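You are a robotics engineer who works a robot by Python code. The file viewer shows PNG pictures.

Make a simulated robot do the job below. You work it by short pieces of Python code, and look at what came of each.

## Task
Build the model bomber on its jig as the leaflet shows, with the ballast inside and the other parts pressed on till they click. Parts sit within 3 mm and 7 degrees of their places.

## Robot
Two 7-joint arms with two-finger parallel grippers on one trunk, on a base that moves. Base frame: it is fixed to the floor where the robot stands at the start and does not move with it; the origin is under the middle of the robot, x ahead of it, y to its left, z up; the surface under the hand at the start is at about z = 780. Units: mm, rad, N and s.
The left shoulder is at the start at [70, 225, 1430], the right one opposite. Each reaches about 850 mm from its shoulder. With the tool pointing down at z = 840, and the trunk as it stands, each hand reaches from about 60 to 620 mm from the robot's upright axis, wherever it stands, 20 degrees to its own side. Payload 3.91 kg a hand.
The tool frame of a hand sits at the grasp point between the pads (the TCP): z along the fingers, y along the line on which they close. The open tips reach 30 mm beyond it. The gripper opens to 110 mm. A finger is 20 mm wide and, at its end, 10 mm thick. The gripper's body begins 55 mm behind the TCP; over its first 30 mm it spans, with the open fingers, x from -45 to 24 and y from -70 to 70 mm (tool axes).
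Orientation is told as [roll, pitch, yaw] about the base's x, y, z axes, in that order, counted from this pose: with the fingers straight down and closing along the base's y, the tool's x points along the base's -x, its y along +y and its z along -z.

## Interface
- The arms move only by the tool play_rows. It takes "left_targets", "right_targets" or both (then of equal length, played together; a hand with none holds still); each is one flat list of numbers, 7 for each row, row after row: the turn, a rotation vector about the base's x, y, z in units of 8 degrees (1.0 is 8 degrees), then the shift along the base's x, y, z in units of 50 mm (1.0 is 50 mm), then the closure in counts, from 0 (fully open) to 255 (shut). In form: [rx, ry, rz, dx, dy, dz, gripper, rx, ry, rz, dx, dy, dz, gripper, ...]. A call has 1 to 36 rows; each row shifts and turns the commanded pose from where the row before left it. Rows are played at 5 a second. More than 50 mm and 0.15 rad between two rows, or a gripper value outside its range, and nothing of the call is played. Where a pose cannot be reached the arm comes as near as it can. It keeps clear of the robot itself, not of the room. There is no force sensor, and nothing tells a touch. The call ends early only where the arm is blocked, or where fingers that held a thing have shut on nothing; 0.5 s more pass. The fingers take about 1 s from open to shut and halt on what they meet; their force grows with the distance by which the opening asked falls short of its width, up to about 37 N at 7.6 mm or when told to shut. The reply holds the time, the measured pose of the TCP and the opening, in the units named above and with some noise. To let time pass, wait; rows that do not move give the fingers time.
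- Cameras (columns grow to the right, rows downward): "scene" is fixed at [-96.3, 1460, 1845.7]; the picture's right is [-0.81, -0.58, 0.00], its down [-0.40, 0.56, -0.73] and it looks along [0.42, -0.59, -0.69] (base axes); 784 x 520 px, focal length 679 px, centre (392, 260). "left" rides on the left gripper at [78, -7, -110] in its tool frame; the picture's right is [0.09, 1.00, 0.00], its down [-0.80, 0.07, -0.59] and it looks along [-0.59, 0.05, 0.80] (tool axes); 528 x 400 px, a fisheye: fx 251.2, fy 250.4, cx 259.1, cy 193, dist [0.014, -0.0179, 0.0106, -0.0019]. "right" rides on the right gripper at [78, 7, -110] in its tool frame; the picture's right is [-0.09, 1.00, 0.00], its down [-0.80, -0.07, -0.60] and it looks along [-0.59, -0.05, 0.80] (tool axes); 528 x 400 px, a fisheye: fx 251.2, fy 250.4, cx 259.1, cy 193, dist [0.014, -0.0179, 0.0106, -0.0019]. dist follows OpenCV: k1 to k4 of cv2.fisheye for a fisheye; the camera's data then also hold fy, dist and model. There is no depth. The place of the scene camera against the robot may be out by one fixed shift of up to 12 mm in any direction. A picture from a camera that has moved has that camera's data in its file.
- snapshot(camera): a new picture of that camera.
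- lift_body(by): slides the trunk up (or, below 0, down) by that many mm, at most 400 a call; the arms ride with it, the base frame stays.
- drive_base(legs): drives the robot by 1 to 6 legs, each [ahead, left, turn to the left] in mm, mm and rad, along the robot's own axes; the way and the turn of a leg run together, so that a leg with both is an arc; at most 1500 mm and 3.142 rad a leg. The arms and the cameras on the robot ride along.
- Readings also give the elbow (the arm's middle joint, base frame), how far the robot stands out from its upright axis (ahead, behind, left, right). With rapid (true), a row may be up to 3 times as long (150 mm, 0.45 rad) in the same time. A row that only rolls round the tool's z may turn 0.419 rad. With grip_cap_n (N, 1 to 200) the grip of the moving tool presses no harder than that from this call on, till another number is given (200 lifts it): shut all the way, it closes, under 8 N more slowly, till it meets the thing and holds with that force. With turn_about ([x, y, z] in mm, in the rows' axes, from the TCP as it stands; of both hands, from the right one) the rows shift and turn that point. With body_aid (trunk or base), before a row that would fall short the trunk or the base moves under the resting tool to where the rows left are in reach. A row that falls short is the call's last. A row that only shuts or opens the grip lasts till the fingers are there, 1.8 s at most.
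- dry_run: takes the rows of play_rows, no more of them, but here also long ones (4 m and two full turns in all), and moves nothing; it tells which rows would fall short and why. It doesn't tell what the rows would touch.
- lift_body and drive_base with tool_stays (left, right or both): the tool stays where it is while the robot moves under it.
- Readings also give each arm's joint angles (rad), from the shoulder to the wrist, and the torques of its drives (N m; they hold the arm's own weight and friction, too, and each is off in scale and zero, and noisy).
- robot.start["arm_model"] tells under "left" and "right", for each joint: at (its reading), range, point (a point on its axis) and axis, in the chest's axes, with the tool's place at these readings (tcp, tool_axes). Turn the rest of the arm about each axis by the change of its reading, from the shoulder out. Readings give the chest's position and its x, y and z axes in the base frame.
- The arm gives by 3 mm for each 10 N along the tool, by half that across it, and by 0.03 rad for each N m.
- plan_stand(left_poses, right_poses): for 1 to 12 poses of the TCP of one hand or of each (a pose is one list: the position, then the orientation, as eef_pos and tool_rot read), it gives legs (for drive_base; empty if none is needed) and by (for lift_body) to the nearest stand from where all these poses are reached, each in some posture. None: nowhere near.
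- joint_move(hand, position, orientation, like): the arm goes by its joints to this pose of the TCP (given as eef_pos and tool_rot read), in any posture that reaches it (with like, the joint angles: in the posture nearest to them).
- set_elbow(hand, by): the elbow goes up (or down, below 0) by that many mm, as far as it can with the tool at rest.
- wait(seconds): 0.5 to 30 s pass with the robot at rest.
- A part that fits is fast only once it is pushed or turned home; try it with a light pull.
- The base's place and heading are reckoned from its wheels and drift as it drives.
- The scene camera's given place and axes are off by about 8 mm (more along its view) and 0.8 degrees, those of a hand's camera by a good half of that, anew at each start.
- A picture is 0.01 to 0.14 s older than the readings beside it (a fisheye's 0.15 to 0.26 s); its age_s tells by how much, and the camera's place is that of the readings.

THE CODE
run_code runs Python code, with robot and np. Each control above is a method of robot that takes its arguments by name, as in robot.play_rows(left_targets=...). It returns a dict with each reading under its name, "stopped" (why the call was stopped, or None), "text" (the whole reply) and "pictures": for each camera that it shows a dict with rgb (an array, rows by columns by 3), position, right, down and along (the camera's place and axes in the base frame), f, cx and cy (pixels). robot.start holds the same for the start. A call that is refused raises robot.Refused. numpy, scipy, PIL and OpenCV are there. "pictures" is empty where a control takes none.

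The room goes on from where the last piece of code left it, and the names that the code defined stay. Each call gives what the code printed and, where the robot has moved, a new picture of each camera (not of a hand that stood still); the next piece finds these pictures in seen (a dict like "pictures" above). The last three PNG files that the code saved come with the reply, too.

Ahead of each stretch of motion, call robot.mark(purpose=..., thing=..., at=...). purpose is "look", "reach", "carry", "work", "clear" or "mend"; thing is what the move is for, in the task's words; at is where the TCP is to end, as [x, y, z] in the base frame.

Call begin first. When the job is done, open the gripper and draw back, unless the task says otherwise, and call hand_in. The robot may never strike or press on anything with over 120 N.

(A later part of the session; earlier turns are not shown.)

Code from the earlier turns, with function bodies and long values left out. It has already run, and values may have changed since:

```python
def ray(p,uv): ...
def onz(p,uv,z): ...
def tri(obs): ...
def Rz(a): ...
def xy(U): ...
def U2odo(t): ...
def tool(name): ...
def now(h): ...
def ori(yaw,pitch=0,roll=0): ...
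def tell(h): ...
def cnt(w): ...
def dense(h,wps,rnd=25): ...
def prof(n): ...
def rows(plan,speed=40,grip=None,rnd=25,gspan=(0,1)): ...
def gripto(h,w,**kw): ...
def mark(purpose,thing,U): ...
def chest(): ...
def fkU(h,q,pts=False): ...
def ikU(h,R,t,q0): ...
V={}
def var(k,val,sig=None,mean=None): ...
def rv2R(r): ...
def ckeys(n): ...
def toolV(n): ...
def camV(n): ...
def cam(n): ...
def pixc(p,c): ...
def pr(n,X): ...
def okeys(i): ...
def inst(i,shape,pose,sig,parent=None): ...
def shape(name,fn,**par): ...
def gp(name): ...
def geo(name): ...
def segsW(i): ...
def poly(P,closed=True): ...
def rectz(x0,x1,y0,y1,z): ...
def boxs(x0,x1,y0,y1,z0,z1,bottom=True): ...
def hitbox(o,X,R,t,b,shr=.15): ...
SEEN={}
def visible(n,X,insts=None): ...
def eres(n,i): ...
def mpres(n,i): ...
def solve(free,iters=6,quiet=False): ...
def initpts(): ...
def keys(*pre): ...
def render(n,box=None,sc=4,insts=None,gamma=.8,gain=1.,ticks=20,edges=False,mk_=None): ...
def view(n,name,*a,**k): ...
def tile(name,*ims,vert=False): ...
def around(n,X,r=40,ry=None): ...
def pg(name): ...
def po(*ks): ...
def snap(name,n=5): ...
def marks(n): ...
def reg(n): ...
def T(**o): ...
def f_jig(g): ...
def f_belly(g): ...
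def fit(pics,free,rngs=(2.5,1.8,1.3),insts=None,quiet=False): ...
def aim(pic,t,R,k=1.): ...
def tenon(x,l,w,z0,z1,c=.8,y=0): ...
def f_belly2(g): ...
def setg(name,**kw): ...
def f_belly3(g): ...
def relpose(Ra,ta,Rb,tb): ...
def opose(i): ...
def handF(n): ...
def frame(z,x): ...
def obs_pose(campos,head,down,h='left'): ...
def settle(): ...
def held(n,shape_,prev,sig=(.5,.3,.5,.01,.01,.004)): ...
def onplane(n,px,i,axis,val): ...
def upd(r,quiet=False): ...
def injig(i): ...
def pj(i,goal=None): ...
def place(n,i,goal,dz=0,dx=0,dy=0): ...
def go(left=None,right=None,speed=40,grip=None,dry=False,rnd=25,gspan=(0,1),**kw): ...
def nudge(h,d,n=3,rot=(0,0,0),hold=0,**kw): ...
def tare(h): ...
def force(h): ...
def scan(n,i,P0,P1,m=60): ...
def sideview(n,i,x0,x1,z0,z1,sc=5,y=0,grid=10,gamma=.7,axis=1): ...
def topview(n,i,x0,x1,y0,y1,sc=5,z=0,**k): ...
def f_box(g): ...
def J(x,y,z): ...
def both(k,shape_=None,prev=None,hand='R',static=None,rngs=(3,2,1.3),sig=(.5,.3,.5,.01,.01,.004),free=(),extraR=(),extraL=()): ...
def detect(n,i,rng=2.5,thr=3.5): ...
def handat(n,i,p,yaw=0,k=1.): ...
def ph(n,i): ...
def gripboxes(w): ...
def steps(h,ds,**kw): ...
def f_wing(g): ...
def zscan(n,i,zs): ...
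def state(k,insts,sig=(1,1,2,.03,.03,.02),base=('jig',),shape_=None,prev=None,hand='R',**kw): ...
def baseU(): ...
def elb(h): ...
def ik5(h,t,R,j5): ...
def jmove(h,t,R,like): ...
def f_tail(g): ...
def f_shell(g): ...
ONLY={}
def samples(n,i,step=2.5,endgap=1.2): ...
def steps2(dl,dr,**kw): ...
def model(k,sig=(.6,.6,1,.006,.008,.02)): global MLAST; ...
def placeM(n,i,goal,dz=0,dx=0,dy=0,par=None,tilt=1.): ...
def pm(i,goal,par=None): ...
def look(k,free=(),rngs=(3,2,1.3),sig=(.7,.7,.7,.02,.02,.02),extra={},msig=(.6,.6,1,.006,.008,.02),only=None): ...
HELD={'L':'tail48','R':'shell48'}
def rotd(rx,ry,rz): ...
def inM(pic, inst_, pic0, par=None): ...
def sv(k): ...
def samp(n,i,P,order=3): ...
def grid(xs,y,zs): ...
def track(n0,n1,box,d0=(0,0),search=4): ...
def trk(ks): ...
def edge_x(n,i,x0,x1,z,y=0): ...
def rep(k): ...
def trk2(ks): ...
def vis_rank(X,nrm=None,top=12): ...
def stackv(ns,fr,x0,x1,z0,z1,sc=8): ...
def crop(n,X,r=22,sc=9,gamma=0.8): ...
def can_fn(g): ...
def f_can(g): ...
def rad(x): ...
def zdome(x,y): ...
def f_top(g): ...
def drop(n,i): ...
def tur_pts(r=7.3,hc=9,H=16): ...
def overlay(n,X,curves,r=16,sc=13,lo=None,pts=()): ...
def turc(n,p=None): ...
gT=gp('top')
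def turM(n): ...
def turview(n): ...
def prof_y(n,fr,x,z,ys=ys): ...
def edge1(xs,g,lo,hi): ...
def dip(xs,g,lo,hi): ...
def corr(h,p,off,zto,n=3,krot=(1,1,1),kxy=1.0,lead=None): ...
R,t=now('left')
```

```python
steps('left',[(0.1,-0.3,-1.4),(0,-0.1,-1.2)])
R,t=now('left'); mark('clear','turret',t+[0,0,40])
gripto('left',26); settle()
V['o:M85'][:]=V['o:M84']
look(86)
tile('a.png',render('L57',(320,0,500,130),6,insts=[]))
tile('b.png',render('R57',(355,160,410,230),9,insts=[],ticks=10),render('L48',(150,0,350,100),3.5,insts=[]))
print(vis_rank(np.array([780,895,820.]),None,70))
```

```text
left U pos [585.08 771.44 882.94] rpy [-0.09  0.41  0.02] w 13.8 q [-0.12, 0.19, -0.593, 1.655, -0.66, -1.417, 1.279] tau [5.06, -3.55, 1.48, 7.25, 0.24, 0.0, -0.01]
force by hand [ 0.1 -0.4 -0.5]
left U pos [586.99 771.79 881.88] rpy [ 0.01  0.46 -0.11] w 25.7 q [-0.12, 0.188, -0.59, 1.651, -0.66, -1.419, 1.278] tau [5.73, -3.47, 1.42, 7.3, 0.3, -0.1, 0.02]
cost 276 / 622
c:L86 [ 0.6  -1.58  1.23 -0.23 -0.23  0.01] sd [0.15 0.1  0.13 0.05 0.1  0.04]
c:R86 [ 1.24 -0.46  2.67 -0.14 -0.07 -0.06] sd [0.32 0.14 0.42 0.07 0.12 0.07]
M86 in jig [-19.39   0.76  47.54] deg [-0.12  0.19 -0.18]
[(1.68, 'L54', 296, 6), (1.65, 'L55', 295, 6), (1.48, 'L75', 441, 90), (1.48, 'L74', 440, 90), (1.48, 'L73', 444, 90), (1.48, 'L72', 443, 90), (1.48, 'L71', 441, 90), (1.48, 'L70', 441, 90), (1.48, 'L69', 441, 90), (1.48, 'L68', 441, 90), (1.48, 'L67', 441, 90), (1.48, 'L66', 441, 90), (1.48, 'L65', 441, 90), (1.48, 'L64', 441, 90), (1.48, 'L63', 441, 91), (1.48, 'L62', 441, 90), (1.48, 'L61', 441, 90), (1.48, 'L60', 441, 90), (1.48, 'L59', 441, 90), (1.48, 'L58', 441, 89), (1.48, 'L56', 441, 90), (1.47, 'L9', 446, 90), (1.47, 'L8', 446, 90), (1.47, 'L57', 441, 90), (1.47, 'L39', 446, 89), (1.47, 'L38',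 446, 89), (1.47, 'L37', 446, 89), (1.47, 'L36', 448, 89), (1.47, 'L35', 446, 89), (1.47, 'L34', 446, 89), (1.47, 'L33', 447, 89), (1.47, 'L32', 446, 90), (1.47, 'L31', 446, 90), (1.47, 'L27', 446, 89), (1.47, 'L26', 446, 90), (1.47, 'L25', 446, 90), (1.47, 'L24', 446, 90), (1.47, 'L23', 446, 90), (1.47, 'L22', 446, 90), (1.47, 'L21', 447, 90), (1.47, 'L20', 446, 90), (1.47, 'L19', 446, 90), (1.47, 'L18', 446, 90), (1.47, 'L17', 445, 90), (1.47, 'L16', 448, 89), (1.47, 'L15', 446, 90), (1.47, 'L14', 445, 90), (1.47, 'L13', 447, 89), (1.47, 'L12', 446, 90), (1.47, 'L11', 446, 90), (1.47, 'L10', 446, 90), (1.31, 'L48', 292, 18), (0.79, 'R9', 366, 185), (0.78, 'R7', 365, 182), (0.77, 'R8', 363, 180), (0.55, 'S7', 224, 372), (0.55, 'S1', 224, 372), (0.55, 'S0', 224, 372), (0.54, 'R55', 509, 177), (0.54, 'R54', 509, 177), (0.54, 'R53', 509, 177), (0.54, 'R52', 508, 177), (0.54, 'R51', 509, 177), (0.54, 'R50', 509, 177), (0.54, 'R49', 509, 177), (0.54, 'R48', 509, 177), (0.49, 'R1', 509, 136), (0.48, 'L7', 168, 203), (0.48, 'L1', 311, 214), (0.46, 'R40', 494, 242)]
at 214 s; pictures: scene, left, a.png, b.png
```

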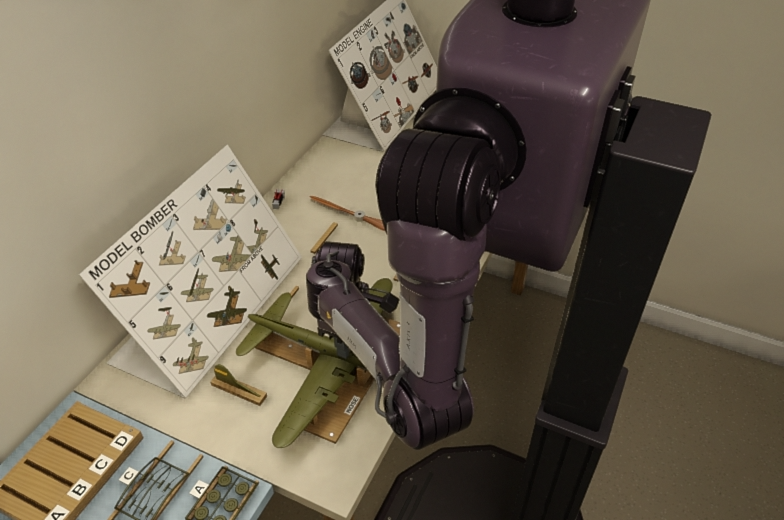

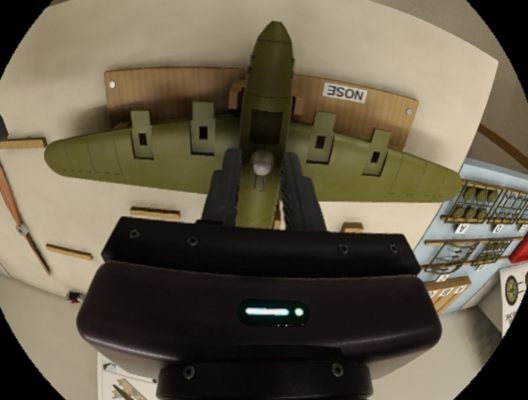

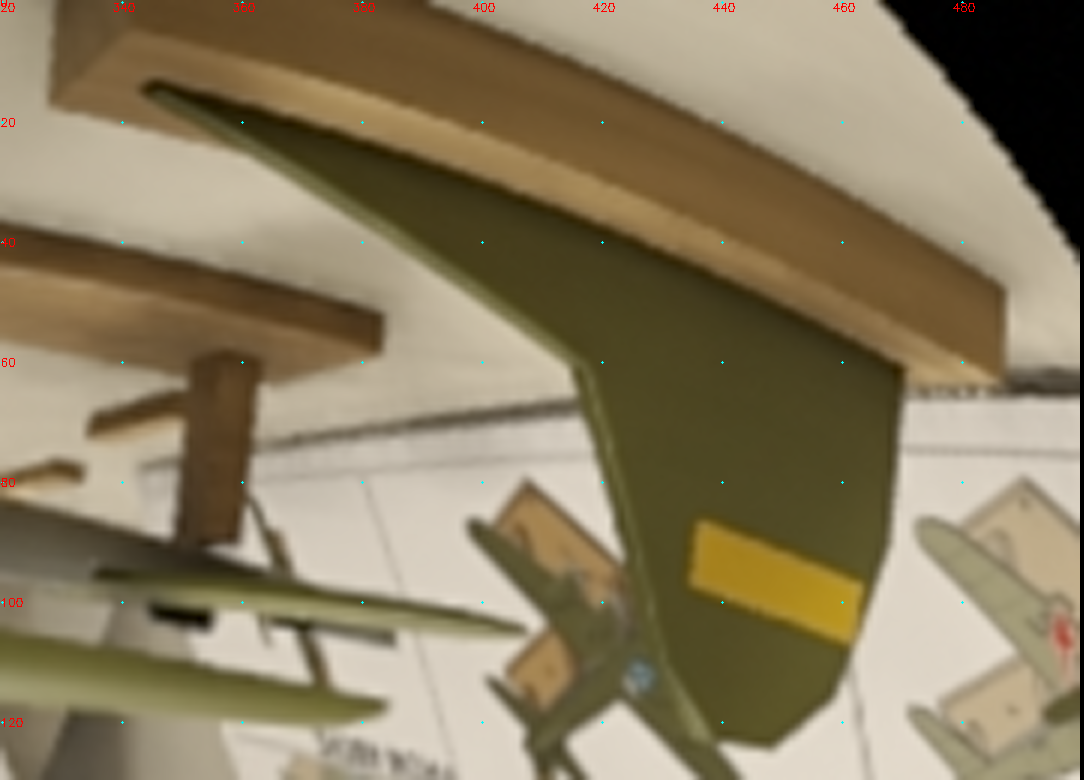

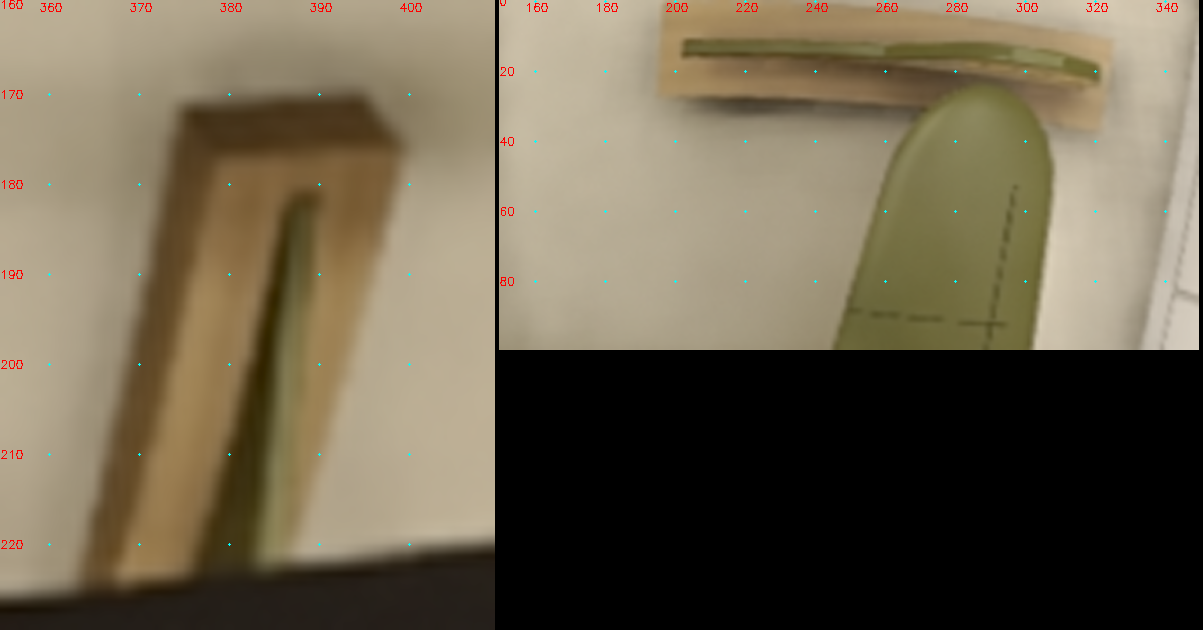

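```python
A,_=tri([(cam('L57'),(344.5,14.6)),(cam('R57'),(388.2,181)),(cam('L48'),(202,13.5))]); print(A,_)
B,_=tri([(cam('L57'),(416,60.5)),(cam('L48'),(259.7,14.3))]); print(B,_)
C_,_=tri([(cam('L57'),(436,122.5)),(cam('L48'),(296,15.3))]); print(C_,_)
E=onz(cam('L48'),(321,20),820); print(E)
yaw=np.arctan2(E[1]-A[1],E[0]-A[0]); print(np.degrees(yaw))
FF=(Rz(yaw),A.copy())
def onpl(n,px,fr,axis,val):
    c=cam(n); d=np.ravel(ray(c,np.array(px,float))); R,t=fr; o=R.T@(c['position']-t); d=R.T@d; return o+d*(val-o[axis])/d[axis]
for px in ((345,13.5),(417.5,60),(438,123),(448,124.3),(458,116),(467.7,90),(470.3,61.5)): print(px,np.round(onpl('L57',px,FF,1,2),1))
tile('a.png',sideview('L57',FF,-15,115,-15,62,sc=8,y=2),topview('L48',FF,-15,115,-15,15,sc=8,z=0),vert=True)
```

```text
[707.084 895.829 791.705] [array([ 0.1, -0.4]), array([0.1, 0.2]), array([-0.2,  0.2])]
[755.916 895.976 807.213] [array([0.1, 0. ]), array([-0.,  0.])]
[779.364 895.664 842.117] [array([0.4, 0.2]), array([-0.4,  0.2])]
[801.42  897.198 820.   ]
0.8316098009323837
(345, 13.5) [-0.4  2.   0.3]
(417.5, 60) [48.1  2.  15.6]
(438, 123) [70.9  2.  50.4]
(448, 124.3) [80.2  2.  49.4]
(458, 116) [88.6  2.  41.8]
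(467.7, 90) [95.   2.  21.9]
(470.3, 61.5) [95.3  2.   1.1]
at 214 s; pictures: a.png
```

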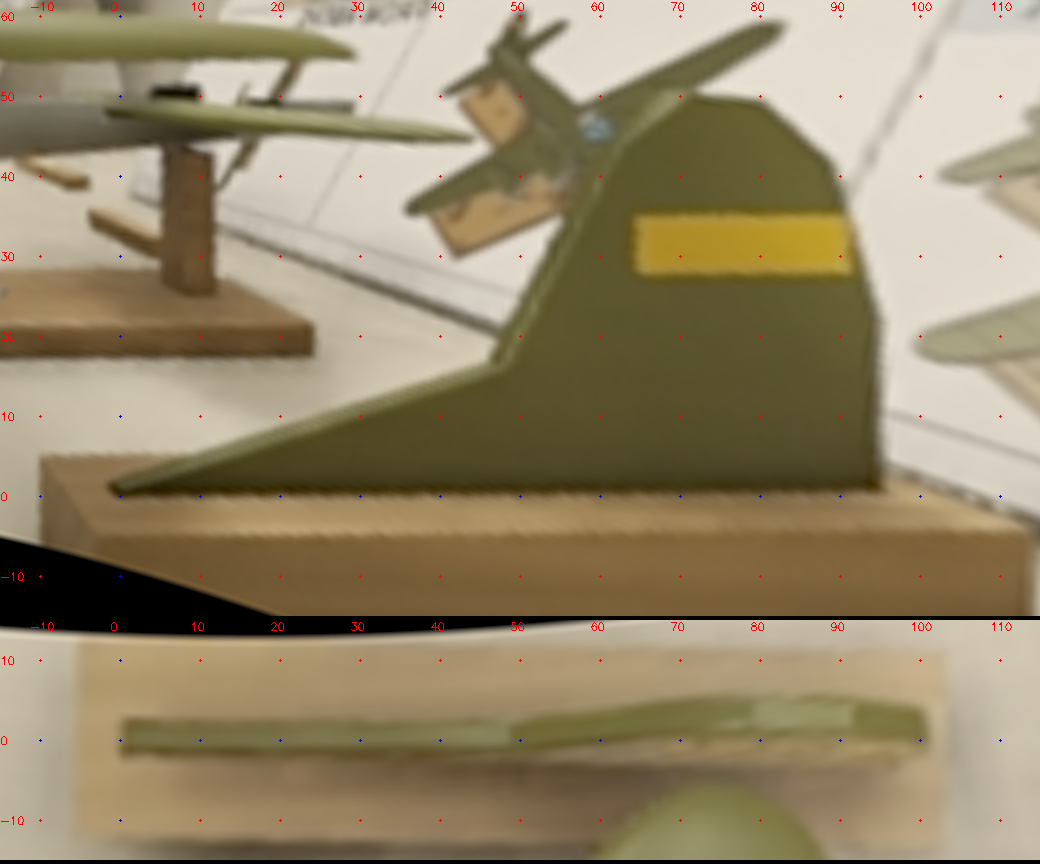

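```python
def f_fin(g):
    P=[(0,g.z0),(g.x1,g.z1),(g.x2,g.z2),(g.x3,g.z3),(g.x4,g.z4),(g.x5,g.z5),(g.x6,g.z6),(g.x7,1.0)]
    S=[]
    for s in (-1,1):
        S+=list(poly([(x,s*g.w,z) for x,z in P],False))
        S+=list(poly([(g.ya,s*(g.w+.05),g.yb),(g.yc,s*(g.w+.05),g.yb),(g.yc,s*(g.w+.05),g.yd),(g.ya,s*(g.w+.05),g.yd)]))
    S+=[((P[i][0],-g.w,P[i][1]),(P[i][0],g.w,P[i][1])) for i in (0,1,3)]
    B=[]; px=[p[0] for p in P[:7]]; pz=[p[1] for p in P[:7]]
    for x in list(range(8,48,8))+[50,54,58,62,68]:
        z=np.interp(x,px,pz); xr=np.interp(z,[p[1] for p in P[:3:-1]],[p[0] for p in P[:3:-1]]); B.append((x,xr,-g.w,g.w,0,z))
    return S,B
shape('fin',f_fin,z0=(0.3,.3),x1=(48.3,1),z1=(15.8,1),x2=(63,2),z2=(43,2),x3=(71.3,1),z3=(50.4,1),x4=(80.7,1),z4=(49.4,1),x5=(89.2,1),z5=(41.8,1),x6=(95.6,1),z6=(22,1),x7=(95.8,1),w=(2,.2),ya=(64.8,1),yb=(27.7,1),yc=(91.8,1),yd=(35.3,1))
inst('fin0','fin',[707.1,896,791.7,0,0,0.003],[2,2,1,.01,.005,.02])
ps=['L57','L48','R57','R56','R9','L54']
for n in ps: SEEN[n]=SEEN[n]+['fin0']
fit(ps,['o:fin0','g:fin'],insts=['fin0']); po('o:fin0'); pg('fin')
tile('a.png',render('L57',(320,0,500,130),5,insts=['fin0']),render('L48',(180,0,340,40),5.6,insts=['fin0']),vert=True)
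GCAN=[(gT.c0+gT.c1)/2,0,10.0,0,0,0]
Rl,tl=now('left')
wf=handat('L86','fin0',(58,0,38+62),0)
wc=placeM('R79','can79',GCAN,dz=14)
print(wf[0],wc[0])
LT=[(tl+[0,0,35],None),(np.array([690,860,925.]),None),(wf[0]+[0,0,20],wf[1]),wf]
try: go(left=LT,speed=25,grip={'left':20},dry=True)
except Exception as e: print(e)
RC=[(np.array([560,680,912.]),None),(wc[0]+[-3,0,12],wc[1]),wc]
try: go(right=RC,speed=25,dry=True)
except Exception as e: print(e)
```

```text
cost 180 / 422
o:fin0 [707.41 895.76 791.84   0.19   0.12   0.38] sd [0.17 0.06 0.26 0.2  0.2  0.13]
fin {'z0': (0.32, 0.25), 'x1': (48.44, 0.23), 'z1': (15.55, 0.29), 'x2': (63.67, 0.47), 'z2': (43.94, 0.67), 'x3': (72.18, 0.35), 'z3': (50.54, 0.37), 'x4': (80.79, 0.63), 'z4': (49.54, 0.43), 'x5': (89.99, 0.41), 'z5': (41.6, 0.59), 'x6': (95.97, 0.33), 'z6': (22.29, 0.85), 'x7': (96.01, 0.37), 'w': (1.87, 0.03), 'ya': (64.81, 0.29), 'yb': (27.62, 0.32), 'yc': (92.8, 0.38), 'yd': (34.92, 0.32)}
[764.808 897.722 890.614] [561.498 770.812 895.08 ]
13 every row is in reach
13 right hand would fall short: row 8, 9, 10, 11, 12, 13 (row 8: the arm would meet the other arm; short by 6.0 mm and 0.0 rad; the last pose is in reach with the trunk moved by -250.0 mm; with body_aid the robot looks for a place fr
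at 214 s; pictures: scene, a.png
```

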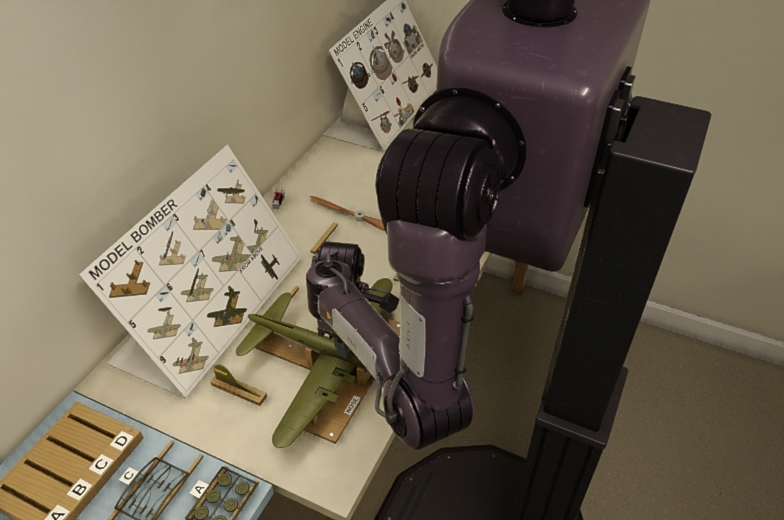

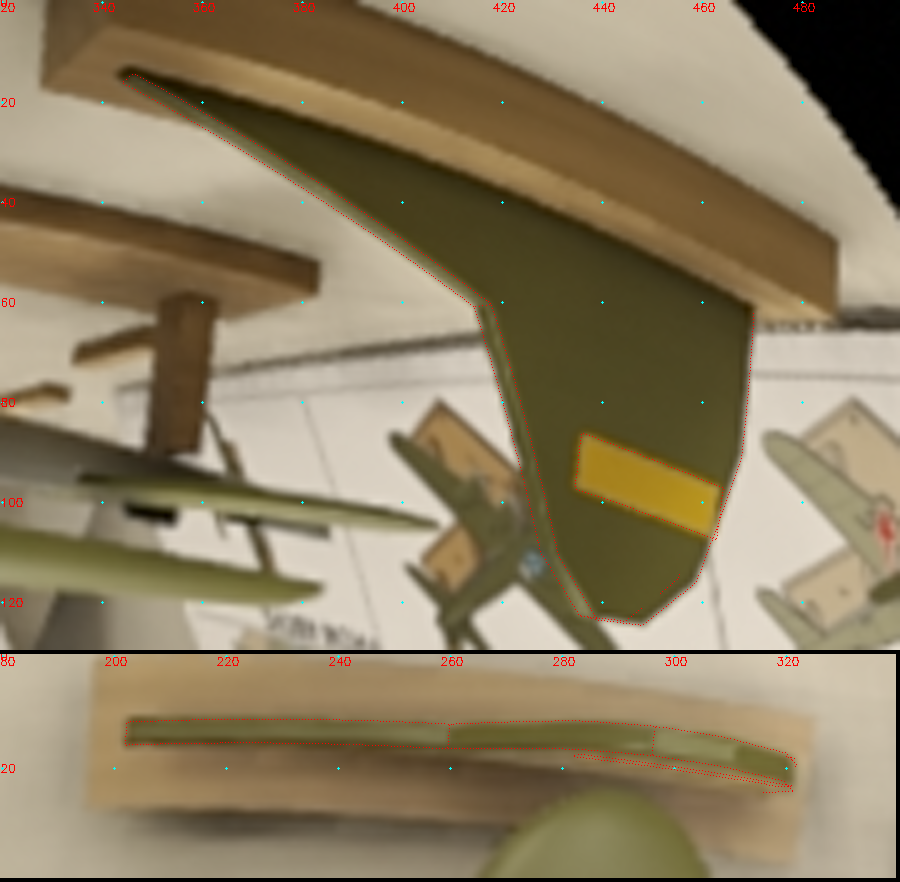

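```python
Rr,tr=now('right')
RC=[(tr+[0,5,20],None),(np.array([558,680,915.]),None),(wc[0]+[-2,0,14],wc[1]),wc]
try: go(left=LT,right=RC,speed=24,grip={'left':20},gspan=(0.4,1),dry=True)
except Exception as e: print(e)
try: go(left=LT,right=RC+[(wc[0]-[0,0,22],None)],speed=24,grip={'left':20},gspan=(0.4,1),dry=True)
except Exception as e: print(e)
print(elb('right'),elb('left'))
```

```text
14 every row is in reach
14 every row is in reach
[ 212.938  479.482 1170.4  ] [ 333.009 1003.988 1137.4  ]
at 214 s; pictures: scene
```

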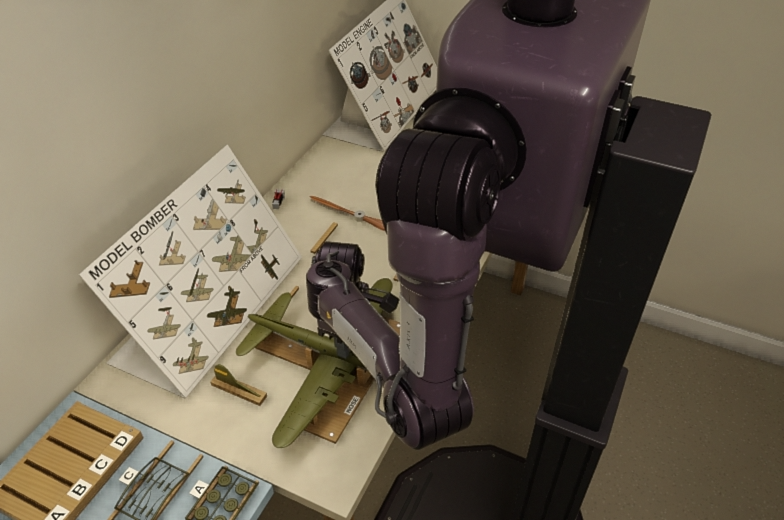

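```python
LT=[(tl+[0,0,45],None),(np.array([700,865,928.]),None),(wf[0]+[0,0,20],wf[1]),wf]
wc=(wc[0]+[-1,0,0],wc[1])
RC=[(tr+[0,3,22],None),(np.array([558,680,917.]),None),(wc[0]+[-2,0,16],wc[1]),wc]
mark('carry','canopy',wc[0]-[0,0,14])
go(left=LT,right=RC,speed=24,grip={'left':20},gspan=(0.4,1))
settle()
def lookc(k,**kw):
    HELD.clear(); look(k,**kw)
    n='R%d'%k; i='can%d'%k
    inst(i,'can',V['o:can79']*[1,1,1,0,0,0],[.5,.3,.1,.003,.003,.005],'t:'+n); SEEN[n]=SEEN[n]+[i]
    fit([n],['o:'+i],insts=[i],quiet=True); po('o:'+i)
    Rh,th=handF(n); view(n,'a.png',around(n,th+Rh@[-5,0,-38],45),8,gamma=0.6)
    return pm(i,GCAN)
p=lookc(87)
SEEN['L87']=SEEN['L87']+['fin0']; view('L87','b.png',(60,60,330,250),4)
```

```text
left U pos [764.74 898.26 890.46] rpy [-0.02  0.17  0.16] w 18.9 q [0.216, 0.094, -0.129, 1.25, -0.784, -1.403, 0.902] tau [11.66, -0.44, 2.4, 7.56, 0.21, -0.13, 0.0]
right U pos [557.85 771.04 895.94] rpy [-0.21  0.44 -0.74] w 18.5 q [-0.087, 0.099, -0.922, 1.625, 0.098, -1.497, 0.829] tau [4.72, -5.05, 0.22, 9.09, -0.06, -0.11, -0.01]
cost 245 / 582
c:L87 [ 0.13 -3.18 -0.66  0.24  0.27  0.33] sd [0.31 0.24 0.42 0.11 0.14 0.07]
c:R87 [ 0.43  0.19  0.84 -0.16 -0.59 -0.17] sd [0.19 0.14 0.14 0.05 0.12 0.05]
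M87 in jig [-19.26   0.32  47.29] deg [ 0.08  0.36 -0.15]
o:can87 [  0.    -0.07 -37.31   0.03   0.03  -0.07] sd [0.09 0.07 0.1  0.17 0.17 0.25]
can87 minus goal [-3.59 -0.61 15.  ] deg [-0.35 -0.41 -0.81]
at 218 s; pictures: scene, right, left, a.png, b.png
```

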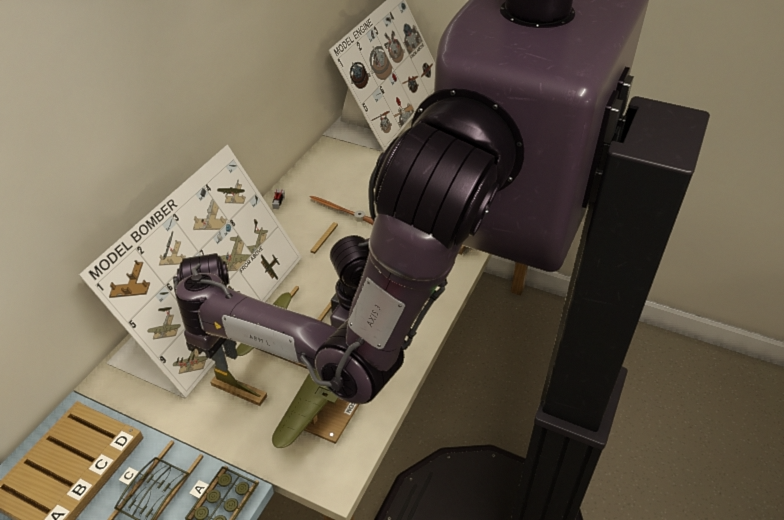

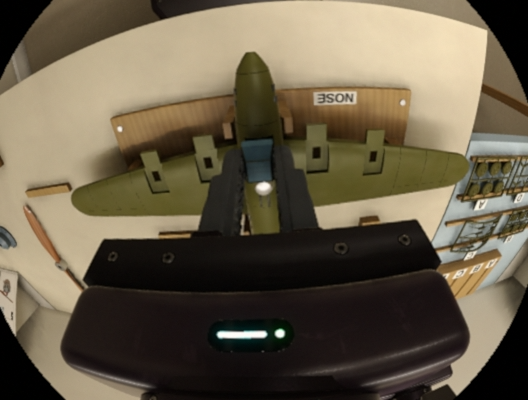

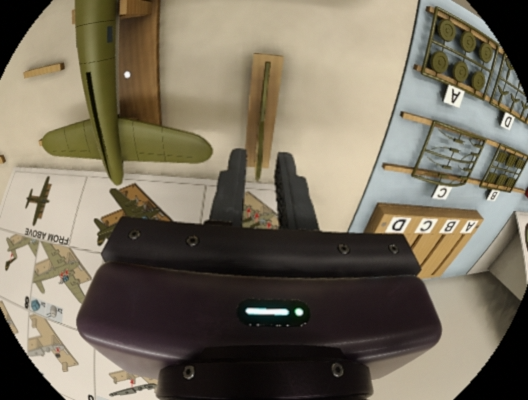

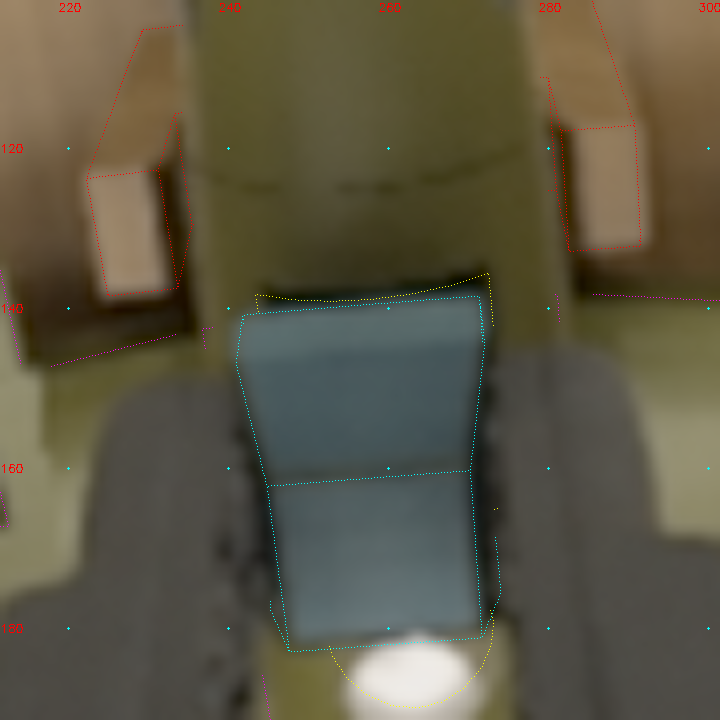

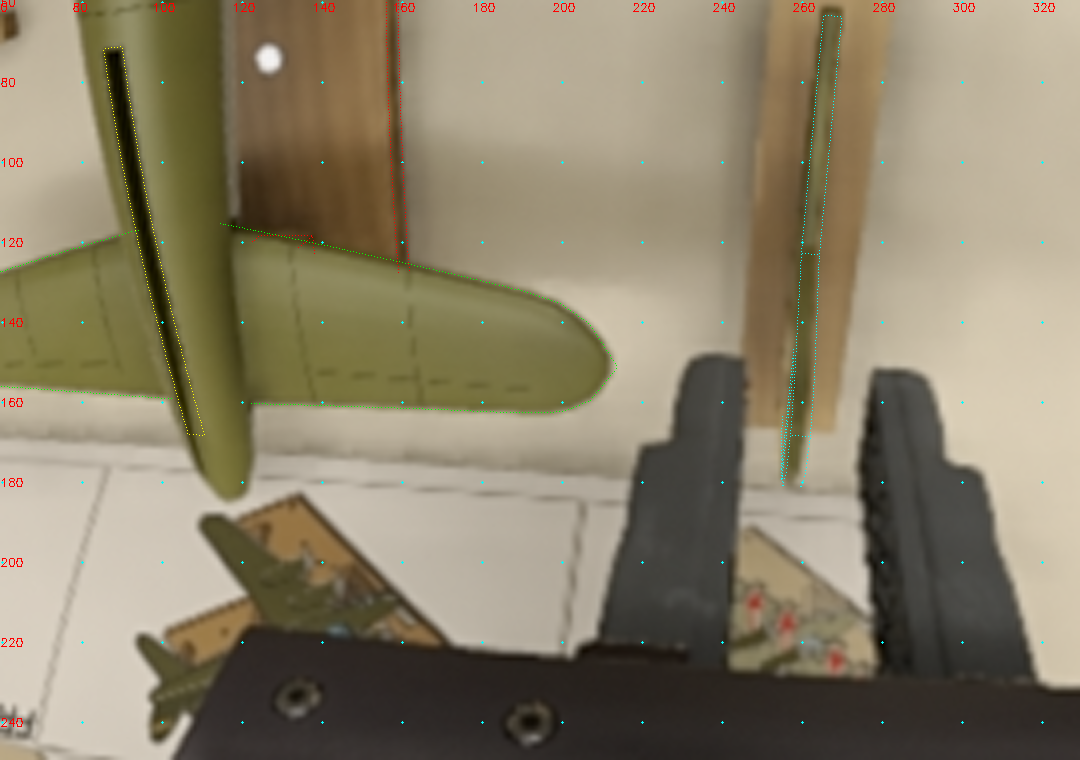

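```python
CANO=np.array([0,0,-37.3])
corr('right',p,CANO,8.3,n=4,krot=(.8,.6,.9),kxy=0.93,lead=2)
tare('right'); p=lookc(88)
```

```text
corr [ 3.5   0.38 -6.7 ] [0.28 0.24 0.73]
right U pos [562.54 771.55 889.75] rpy [0.   0.71 0.12] w 18.5 q [-0.086, 0.086, -0.897, 1.595, 0.082, -1.48, 0.806] tau [4.69, -5.27, -0.11, 9.2, 0.05, -0.15, 0.07]
force by hand [-2.1 -0.1 -1.3]
cost 226 / 580
c:L88 [ 0.19 -3.11 -0.41  0.23  0.27  0.3 ] sd [0.25 0.22 0.37 0.09 0.11 0.06]
c:R88 [ 0.28 -1.46  1.28 -0.12 -0.75 -0.19] sd [0.15 0.12 0.14 0.05 0.1  0.05]
M88 in jig [-19.24   0.42  47.36] deg [ 0.07  0.27 -0.15]
o:can88 [ -0.07  -0.07 -37.32   0.03   0.03  -0.06] sd [0.1  0.07 0.1  0.17 0.17 0.25]
can88 minus goal [-0.68 -0.55  8.3 ] deg [-0.18 -0.27  0.1 ]
at 220 s; pictures: scene, right, a.png
```

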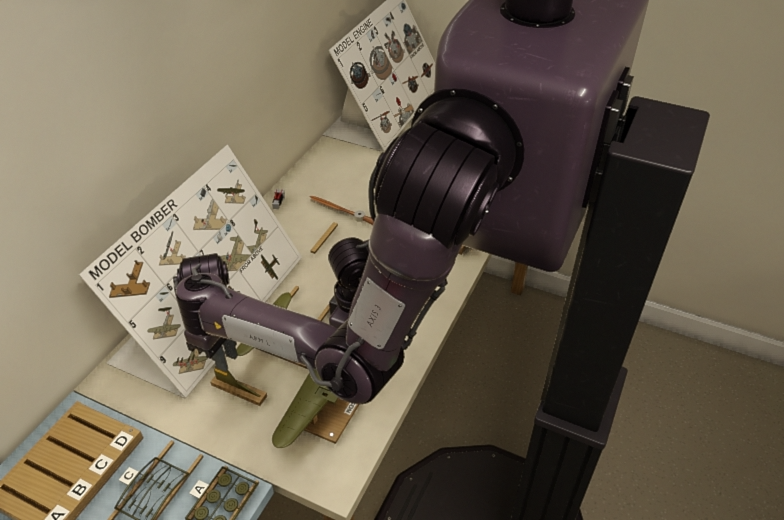

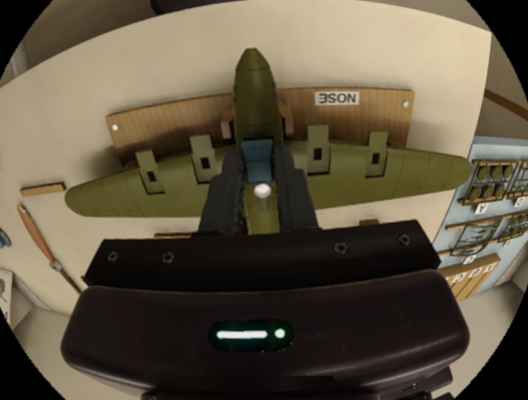

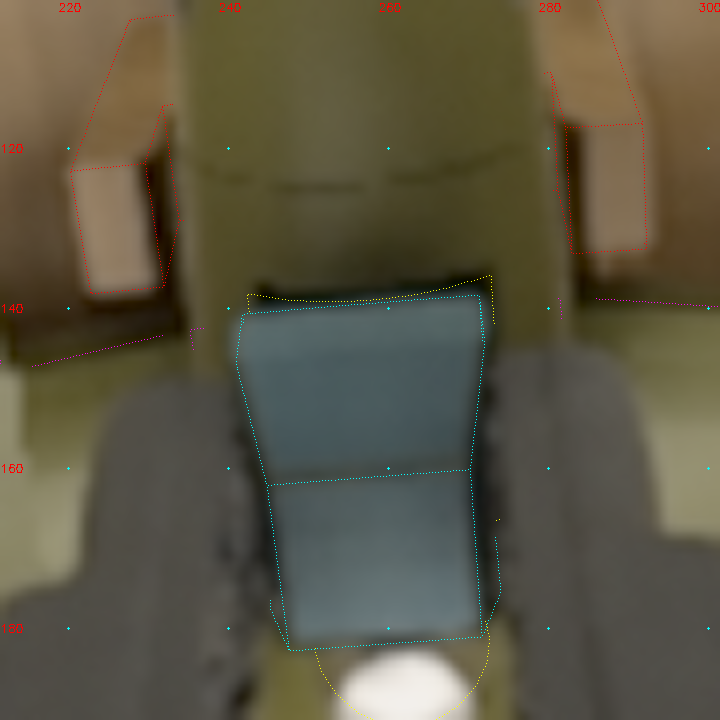

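```python
steps('right',[(0.55,0.5,-0.2),(0,0,-0.4),(0,0,-1.0),(0,0,-0.8)])
settle(); force('right'); p=lookc(89)
```

```text
right U pos [563.27 770.55 885.39] rpy [0.05 0.75 0.1 ] w 18.5 q [-0.086, 0.084, -0.895, 1.587, 0.08, -1.473, 0.805] tau [6.01, -6.25, 0.13, 8.82, 0.04, 0.1, 0.06]
force by hand [ 1.1  0.8 -0.8]
force by hand [ 0.9  0.2 -0.4]
cost 216 / 582
c:L89 [ 0.21 -3.02 -0.27  0.23  0.23  0.31] sd [0.25 0.21 0.36 0.09 0.11 0.06]
c:R89 [ 1.03 -0.55  2.65 -0.16 -0.81 -0.18] sd [0.14 0.11 0.13 0.05 0.1  0.05]
M89 in jig [-18.92   0.43  47.46] deg [ 0.05  0.23 -0.15]
o:can89 [ -0.02  -0.09 -37.34   0.01   0.02  -0.02] sd [0.1  0.07 0.1  0.17 0.17 0.25]
can89 minus goal [ 0.08 -0.19  5.47] deg [-0.14 -0.27  0.15]
at 222 s; pictures: scene, a.png
```

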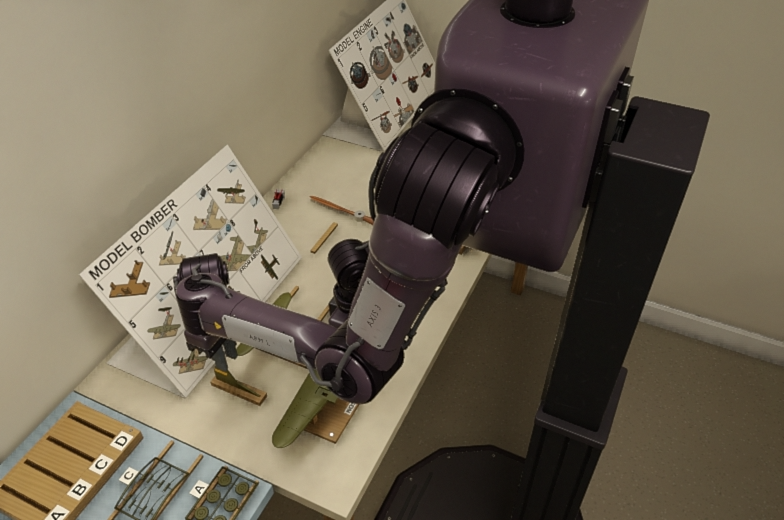

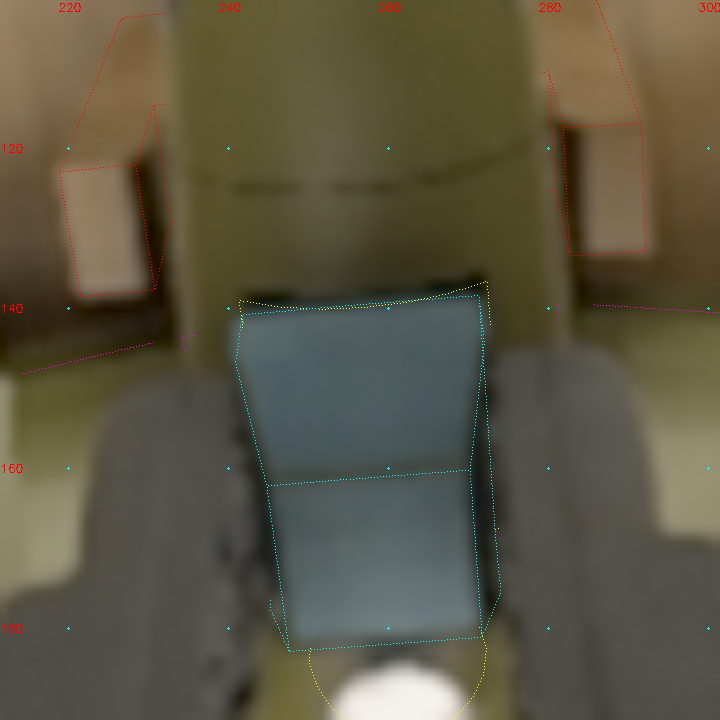

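```python
steps('right',[(0,0.15,-1.4),(0,0,-1.5),(0,0,-1.6)])
settle(); force('right'); p=lookc(90)
```

```text
right U pos [563.01 770.23 882.22] rpy [-0.    0.65  0.11] w 18.5 q [-0.086, 0.08, -0.894, 1.571, 0.08, -1.461, 0.803] tau [5.14, -5.73, 0.68, 8.83, -0.09, 0.1, -0.02]
force by hand [ 1.   0.5 -1.3]
force by hand [ 0.8  0.  -1.1]
cost 223 / 603
c:L90 [-0.01 -2.8   0.18  0.2   0.1   0.36] sd [0.24 0.21 0.36 0.09 0.1  0.06]
c:R90 [ 1.59 -0.25  1.25 -0.14 -0.71 -0.18] sd [0.14 0.11 0.13 0.05 0.09 0.05]
M90 in jig [-18.76   0.55  47.68] deg [0.03 0.09 0.05]
o:can90 [  0.07  -0.1  -37.35  -0.01   0.    -0.08] sd [0.12 0.07 0.1  0.17 0.17 0.25]
can90 minus goal [ 0.25 -0.18  0.77] deg [-0.19 -0.16 -0.09]
at 224 s; pictures: scene, right, a.png
```

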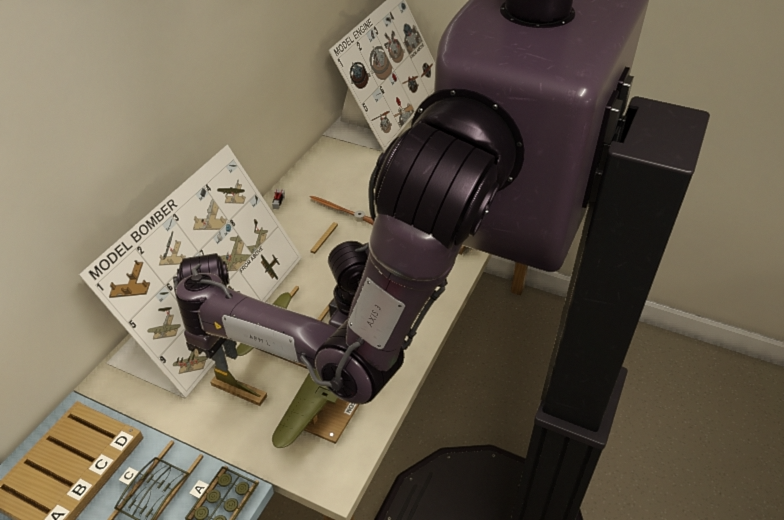

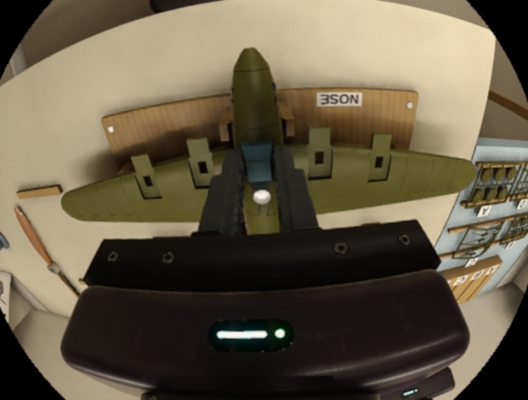

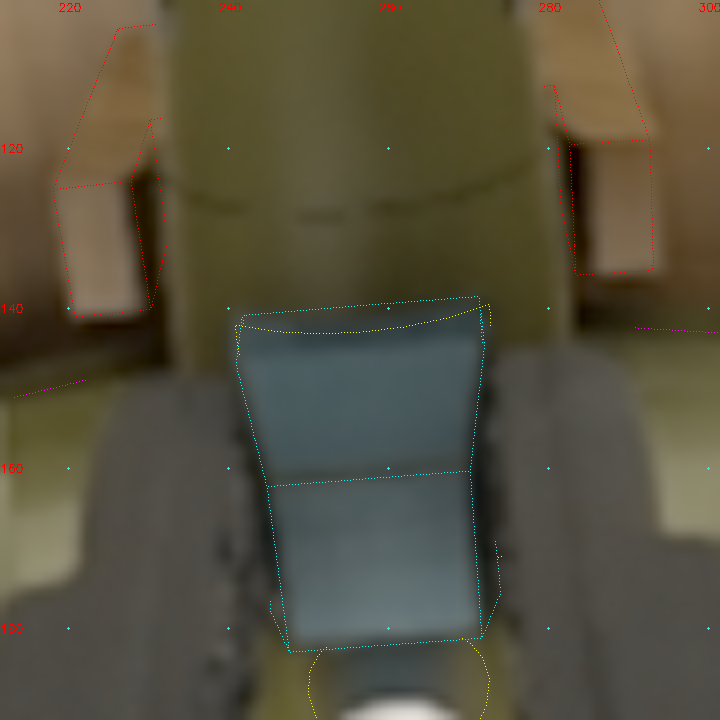

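```python
R,t=now('right'); mark('work','canopy',t-[0,0,1.5])
steps('right',[(-0.1,0,-1.6)]*2+[(0,0,-1.6)]*2+[(0,0,0)])
settle(); force('right'); p=lookc(91)
print(track('R90','R91',(243,152,274,186),(0,0),2))
```

```text
right U pos [563.33 770.63 880.43] rpy [-0.08  0.65  0.02] w 18.5 q [-0.082, 0.079, -0.897, 1.562, 0.082, -1.454, 0.805] tau [4.12, -5.19, 0.38, 6.11, -0.13, 0.42, -0.02]
force by hand [ 1.7  2.6 -9.6]
force by hand [ 2.1  2.8 -9.8]
cost 234 / 615
c:L91 [-0.04 -3.03 -0.13  0.22  0.1   0.34] sd [0.24 0.21 0.36 0.09 0.11 0.06]
c:R91 [ 1.05 -0.37  1.24 -0.07 -0.67 -0.11] sd [0.13 0.11 0.13 0.05 0.09 0.04]
M91 in jig [-18.71   0.43  47.53] deg [ 0.01  0.14 -0.  ]
o:can91 [ -0.64  -0.11 -37.34   0.01   0.    -0.05] sd [0.13 0.08 0.1  0.17 0.17 0.25]
can91 minus goal [-0.81  0.2  -0.78] deg [-0.15 -0.13 -0.04]
[-0.012 -0.022  0.014]
at 225 s; pictures: scene, a.png
```

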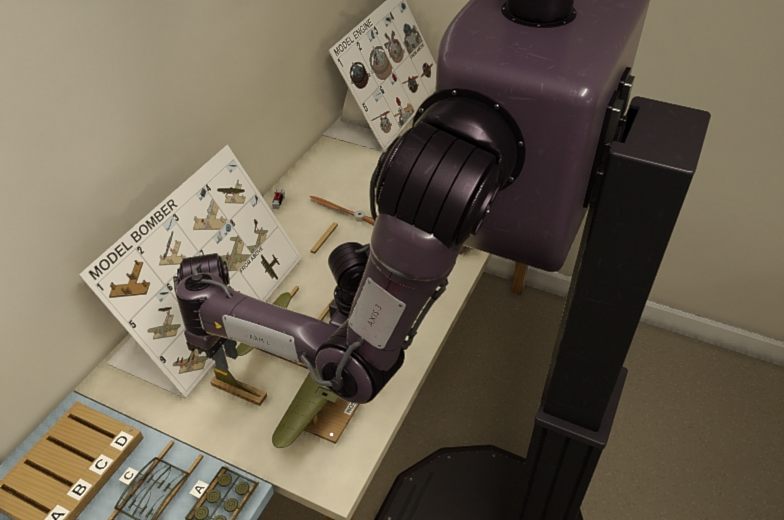

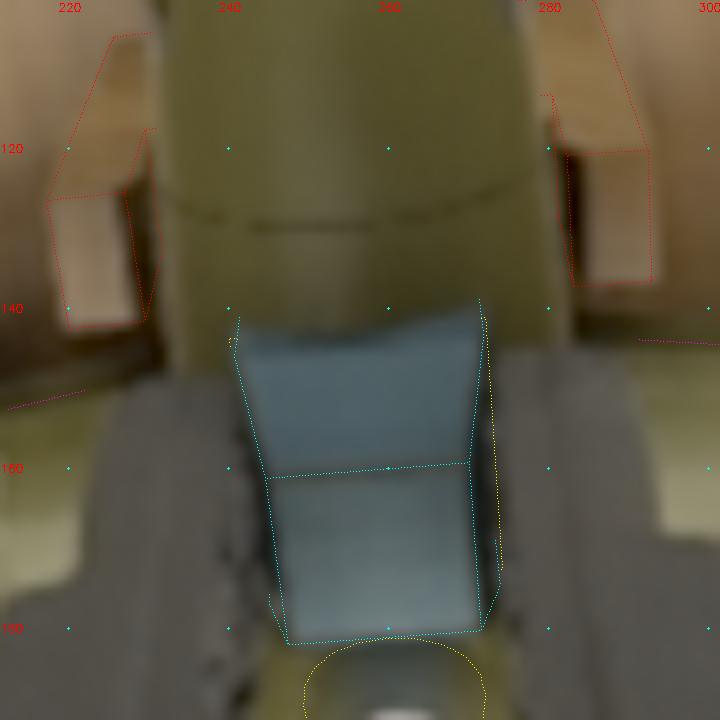

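```python
steps('right',[(0,0,-1.8),(0,0,0),(0,0,3.3),(0,0,3.3),(0,0,1.3),(0,0,1.3)])
settle(); force('right'); p=lookc(92,msig=(.6,.6,3,.01,.02,.02))
print(track('R90','R92',(243,152,274,186),(0,0),2))
for nm,b in (('wingL',(128,150,165,200)),('wingR',(362,128,395,175)),('nose',(228,42,275,80)),('label',(312,88,366,110))): print(nm,track('R91','R92',b,(0,0),3))
print(track('L91','L92',(75,15,120,80),(0,0),3),track('L91','L92',(245,50,290,90),(0,0),3))
```

```text
right U pos [562.35 770.98 883.25] rpy [-0.02  0.86  0.04] w 18.5 q [-0.086, 0.08, -0.895, 1.576, 0.082, -1.466, 0.803] tau [5.14, -6.61, 0.3, 9.58, -0.2, -0.04, -0.02]
force by hand [-0.2  0.7  1.4]
force by hand [0.4 0.4 1. ]
cost 213 / 589
c:L92 [-0.11 -2.7   0.31  0.19  0.04  0.38] sd [0.25 0.21 0.36 0.09 0.1  0.06]
c:R92 [ 2.34 -0.65  1.87 -0.13 -0.71 -0.07] sd [0.14 0.12 0.13 0.05 0.09 0.05]
M92 in jig [-18.84   0.67  49.41] deg [-0.    1.05 -0.02]
o:can92 [ -0.39  -0.12 -37.35   0.     0.06  -0.03] sd [0.13 0.08 0.1  0.17 0.17 0.25]
can92 minus goal [-0.47  0.13 -0.55] deg [-0.14 -0.82  0.06]
[-0.002 -0.03   0.012]
wingL [-0.026 -0.833  0.01 ]
wingR [-0.175 -0.56   0.016]
nose [ 0.063 -0.22   0.001]
label [-1.404 -0.991  0.029]
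[-0.656 -0.115  0.007] [-0.059 -0.394  0.004]
at 227 s; pictures: scene, right, a.png
```

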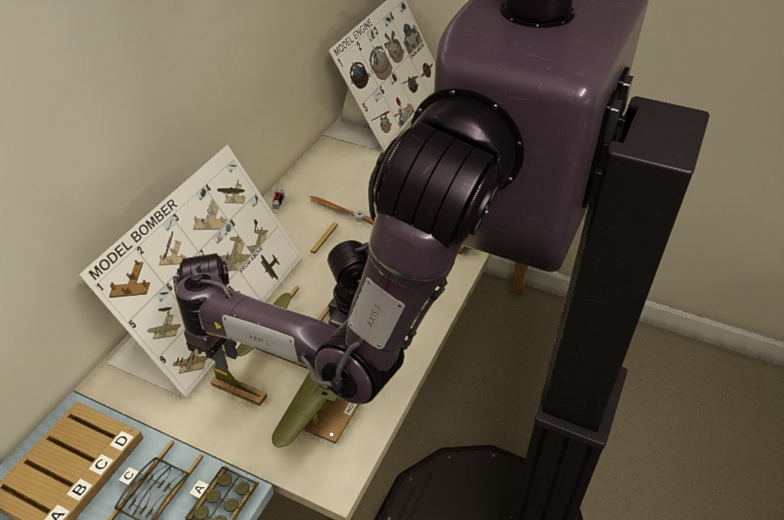

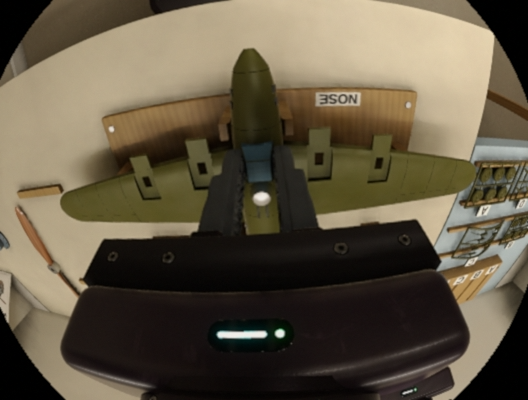

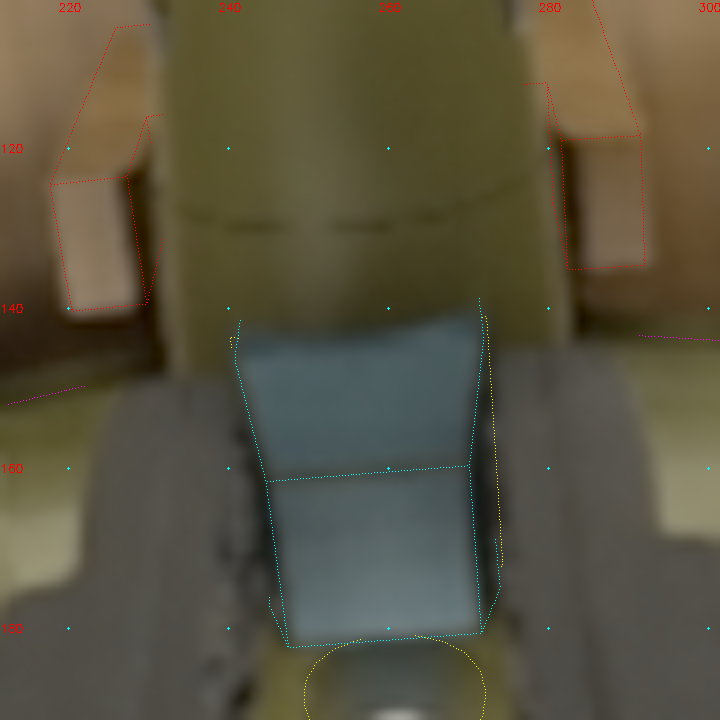

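```python
steps('right',[(0,-0.2,-1.6),(0,-0.1,-1.6)])
R,t=now('right'); mark('clear','canopy',t+[0,0,40])
gripto('right',31); settle()
V['o:M92'][:]=V['o:M91']
ONLY[('*','top')]=set(range(34,44))
look(93)
SEEN['L93']=SEEN['L93']+['fin0']
tile('a.png',topview('L93','M93',50,175,-15,15,sc=9,z=12,grid=10),sideview('L93','M93',50,175,0,22,sc=9,y=-2.1,grid=10),topview('L93','fin0',-10,115,-12,12,sc=9,z=0,grid=10),vert=True)
XE=np.array([530,260,805.]); print(vis_rank(XE,None,25))
tile('b.png',crop('R40',XE,110,5))
tile('c.png',render('R76',(0,60,90,165),6,insts=[]),render('R80',(0,40,110,145),6,insts=[]))
```

```text
right U pos [563.48 772.3  882.03] rpy [-0.1   0.58 -0.07] w 18.5 q [-0.084, 0.08, -0.899, 1.566, 0.086, -1.456, 0.805] tau [6.02, -5.63, -0.2, 9.09, 0.0, 0.09, 0.0]
force by hand [ 0.8  0.7 -0.4]
right U pos [563.54 771.85 881.95] rpy [-0.13  0.57 -0.05] w 31.4 q [-0.084, 0.08, -0.899, 1.567, 0.086, -1.456, 0.805] tau [4.79, -5.52, 0.01, 9.03, -0.1, -0.17, -0.01]
cost 225 / 615
c:L93 [-0.27 -2.69  0.38  0.2  -0.01  0.38] sd [0.24 0.2  0.35 0.09 0.1  0.06]
c:R93 [ 0.63 -1.22  0.32 -0.1  -0.69 -0.08] sd [0.14 0.11 0.13 0.05 0.09 0.04]
M93 in jig [-19.22   0.56  47.77] deg [ 0.05  0.03 -0.05]
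[(0.95, 'R40', 102, 88), (0.82, 'R55', 53, 31), (0.82, 'R54', 53, 31), (0.82, 'R53', 53, 30), (0.82, 'R52', 54, 31), (0.81, 'R51', 53, 30), (0.81, 'R50', 54, 30), (0.81, 'R49', 54, 30), (0.81, 'R48', 55, 29), (0.76, 'L44', 498, 249), (0.76, 'L43', 497, 249), (0.74, 'R5', 485, 267), (0.74, 'R4', 477, 231), (0.74, 'L42', 490, 239), (0.73, 'L46', 486, 232), (0.67, 'L41', 439, 185), (0.58, 'R0', 462, 114), (0.5, 'L0', 244, 193), (0.43, 'S7', 471, 214), (0.43, 'S1', 471, 214), (0.43, 'S0', 471, 214), (0.43, 'L1', 23, 92), (0.33, 'L9', 210, 80), (0.33, 'L8', 210, 80), (0.33, 'L75', 208, 83)]
at 229 s; pictures: scene, right, a.png, b.png, c.png
```

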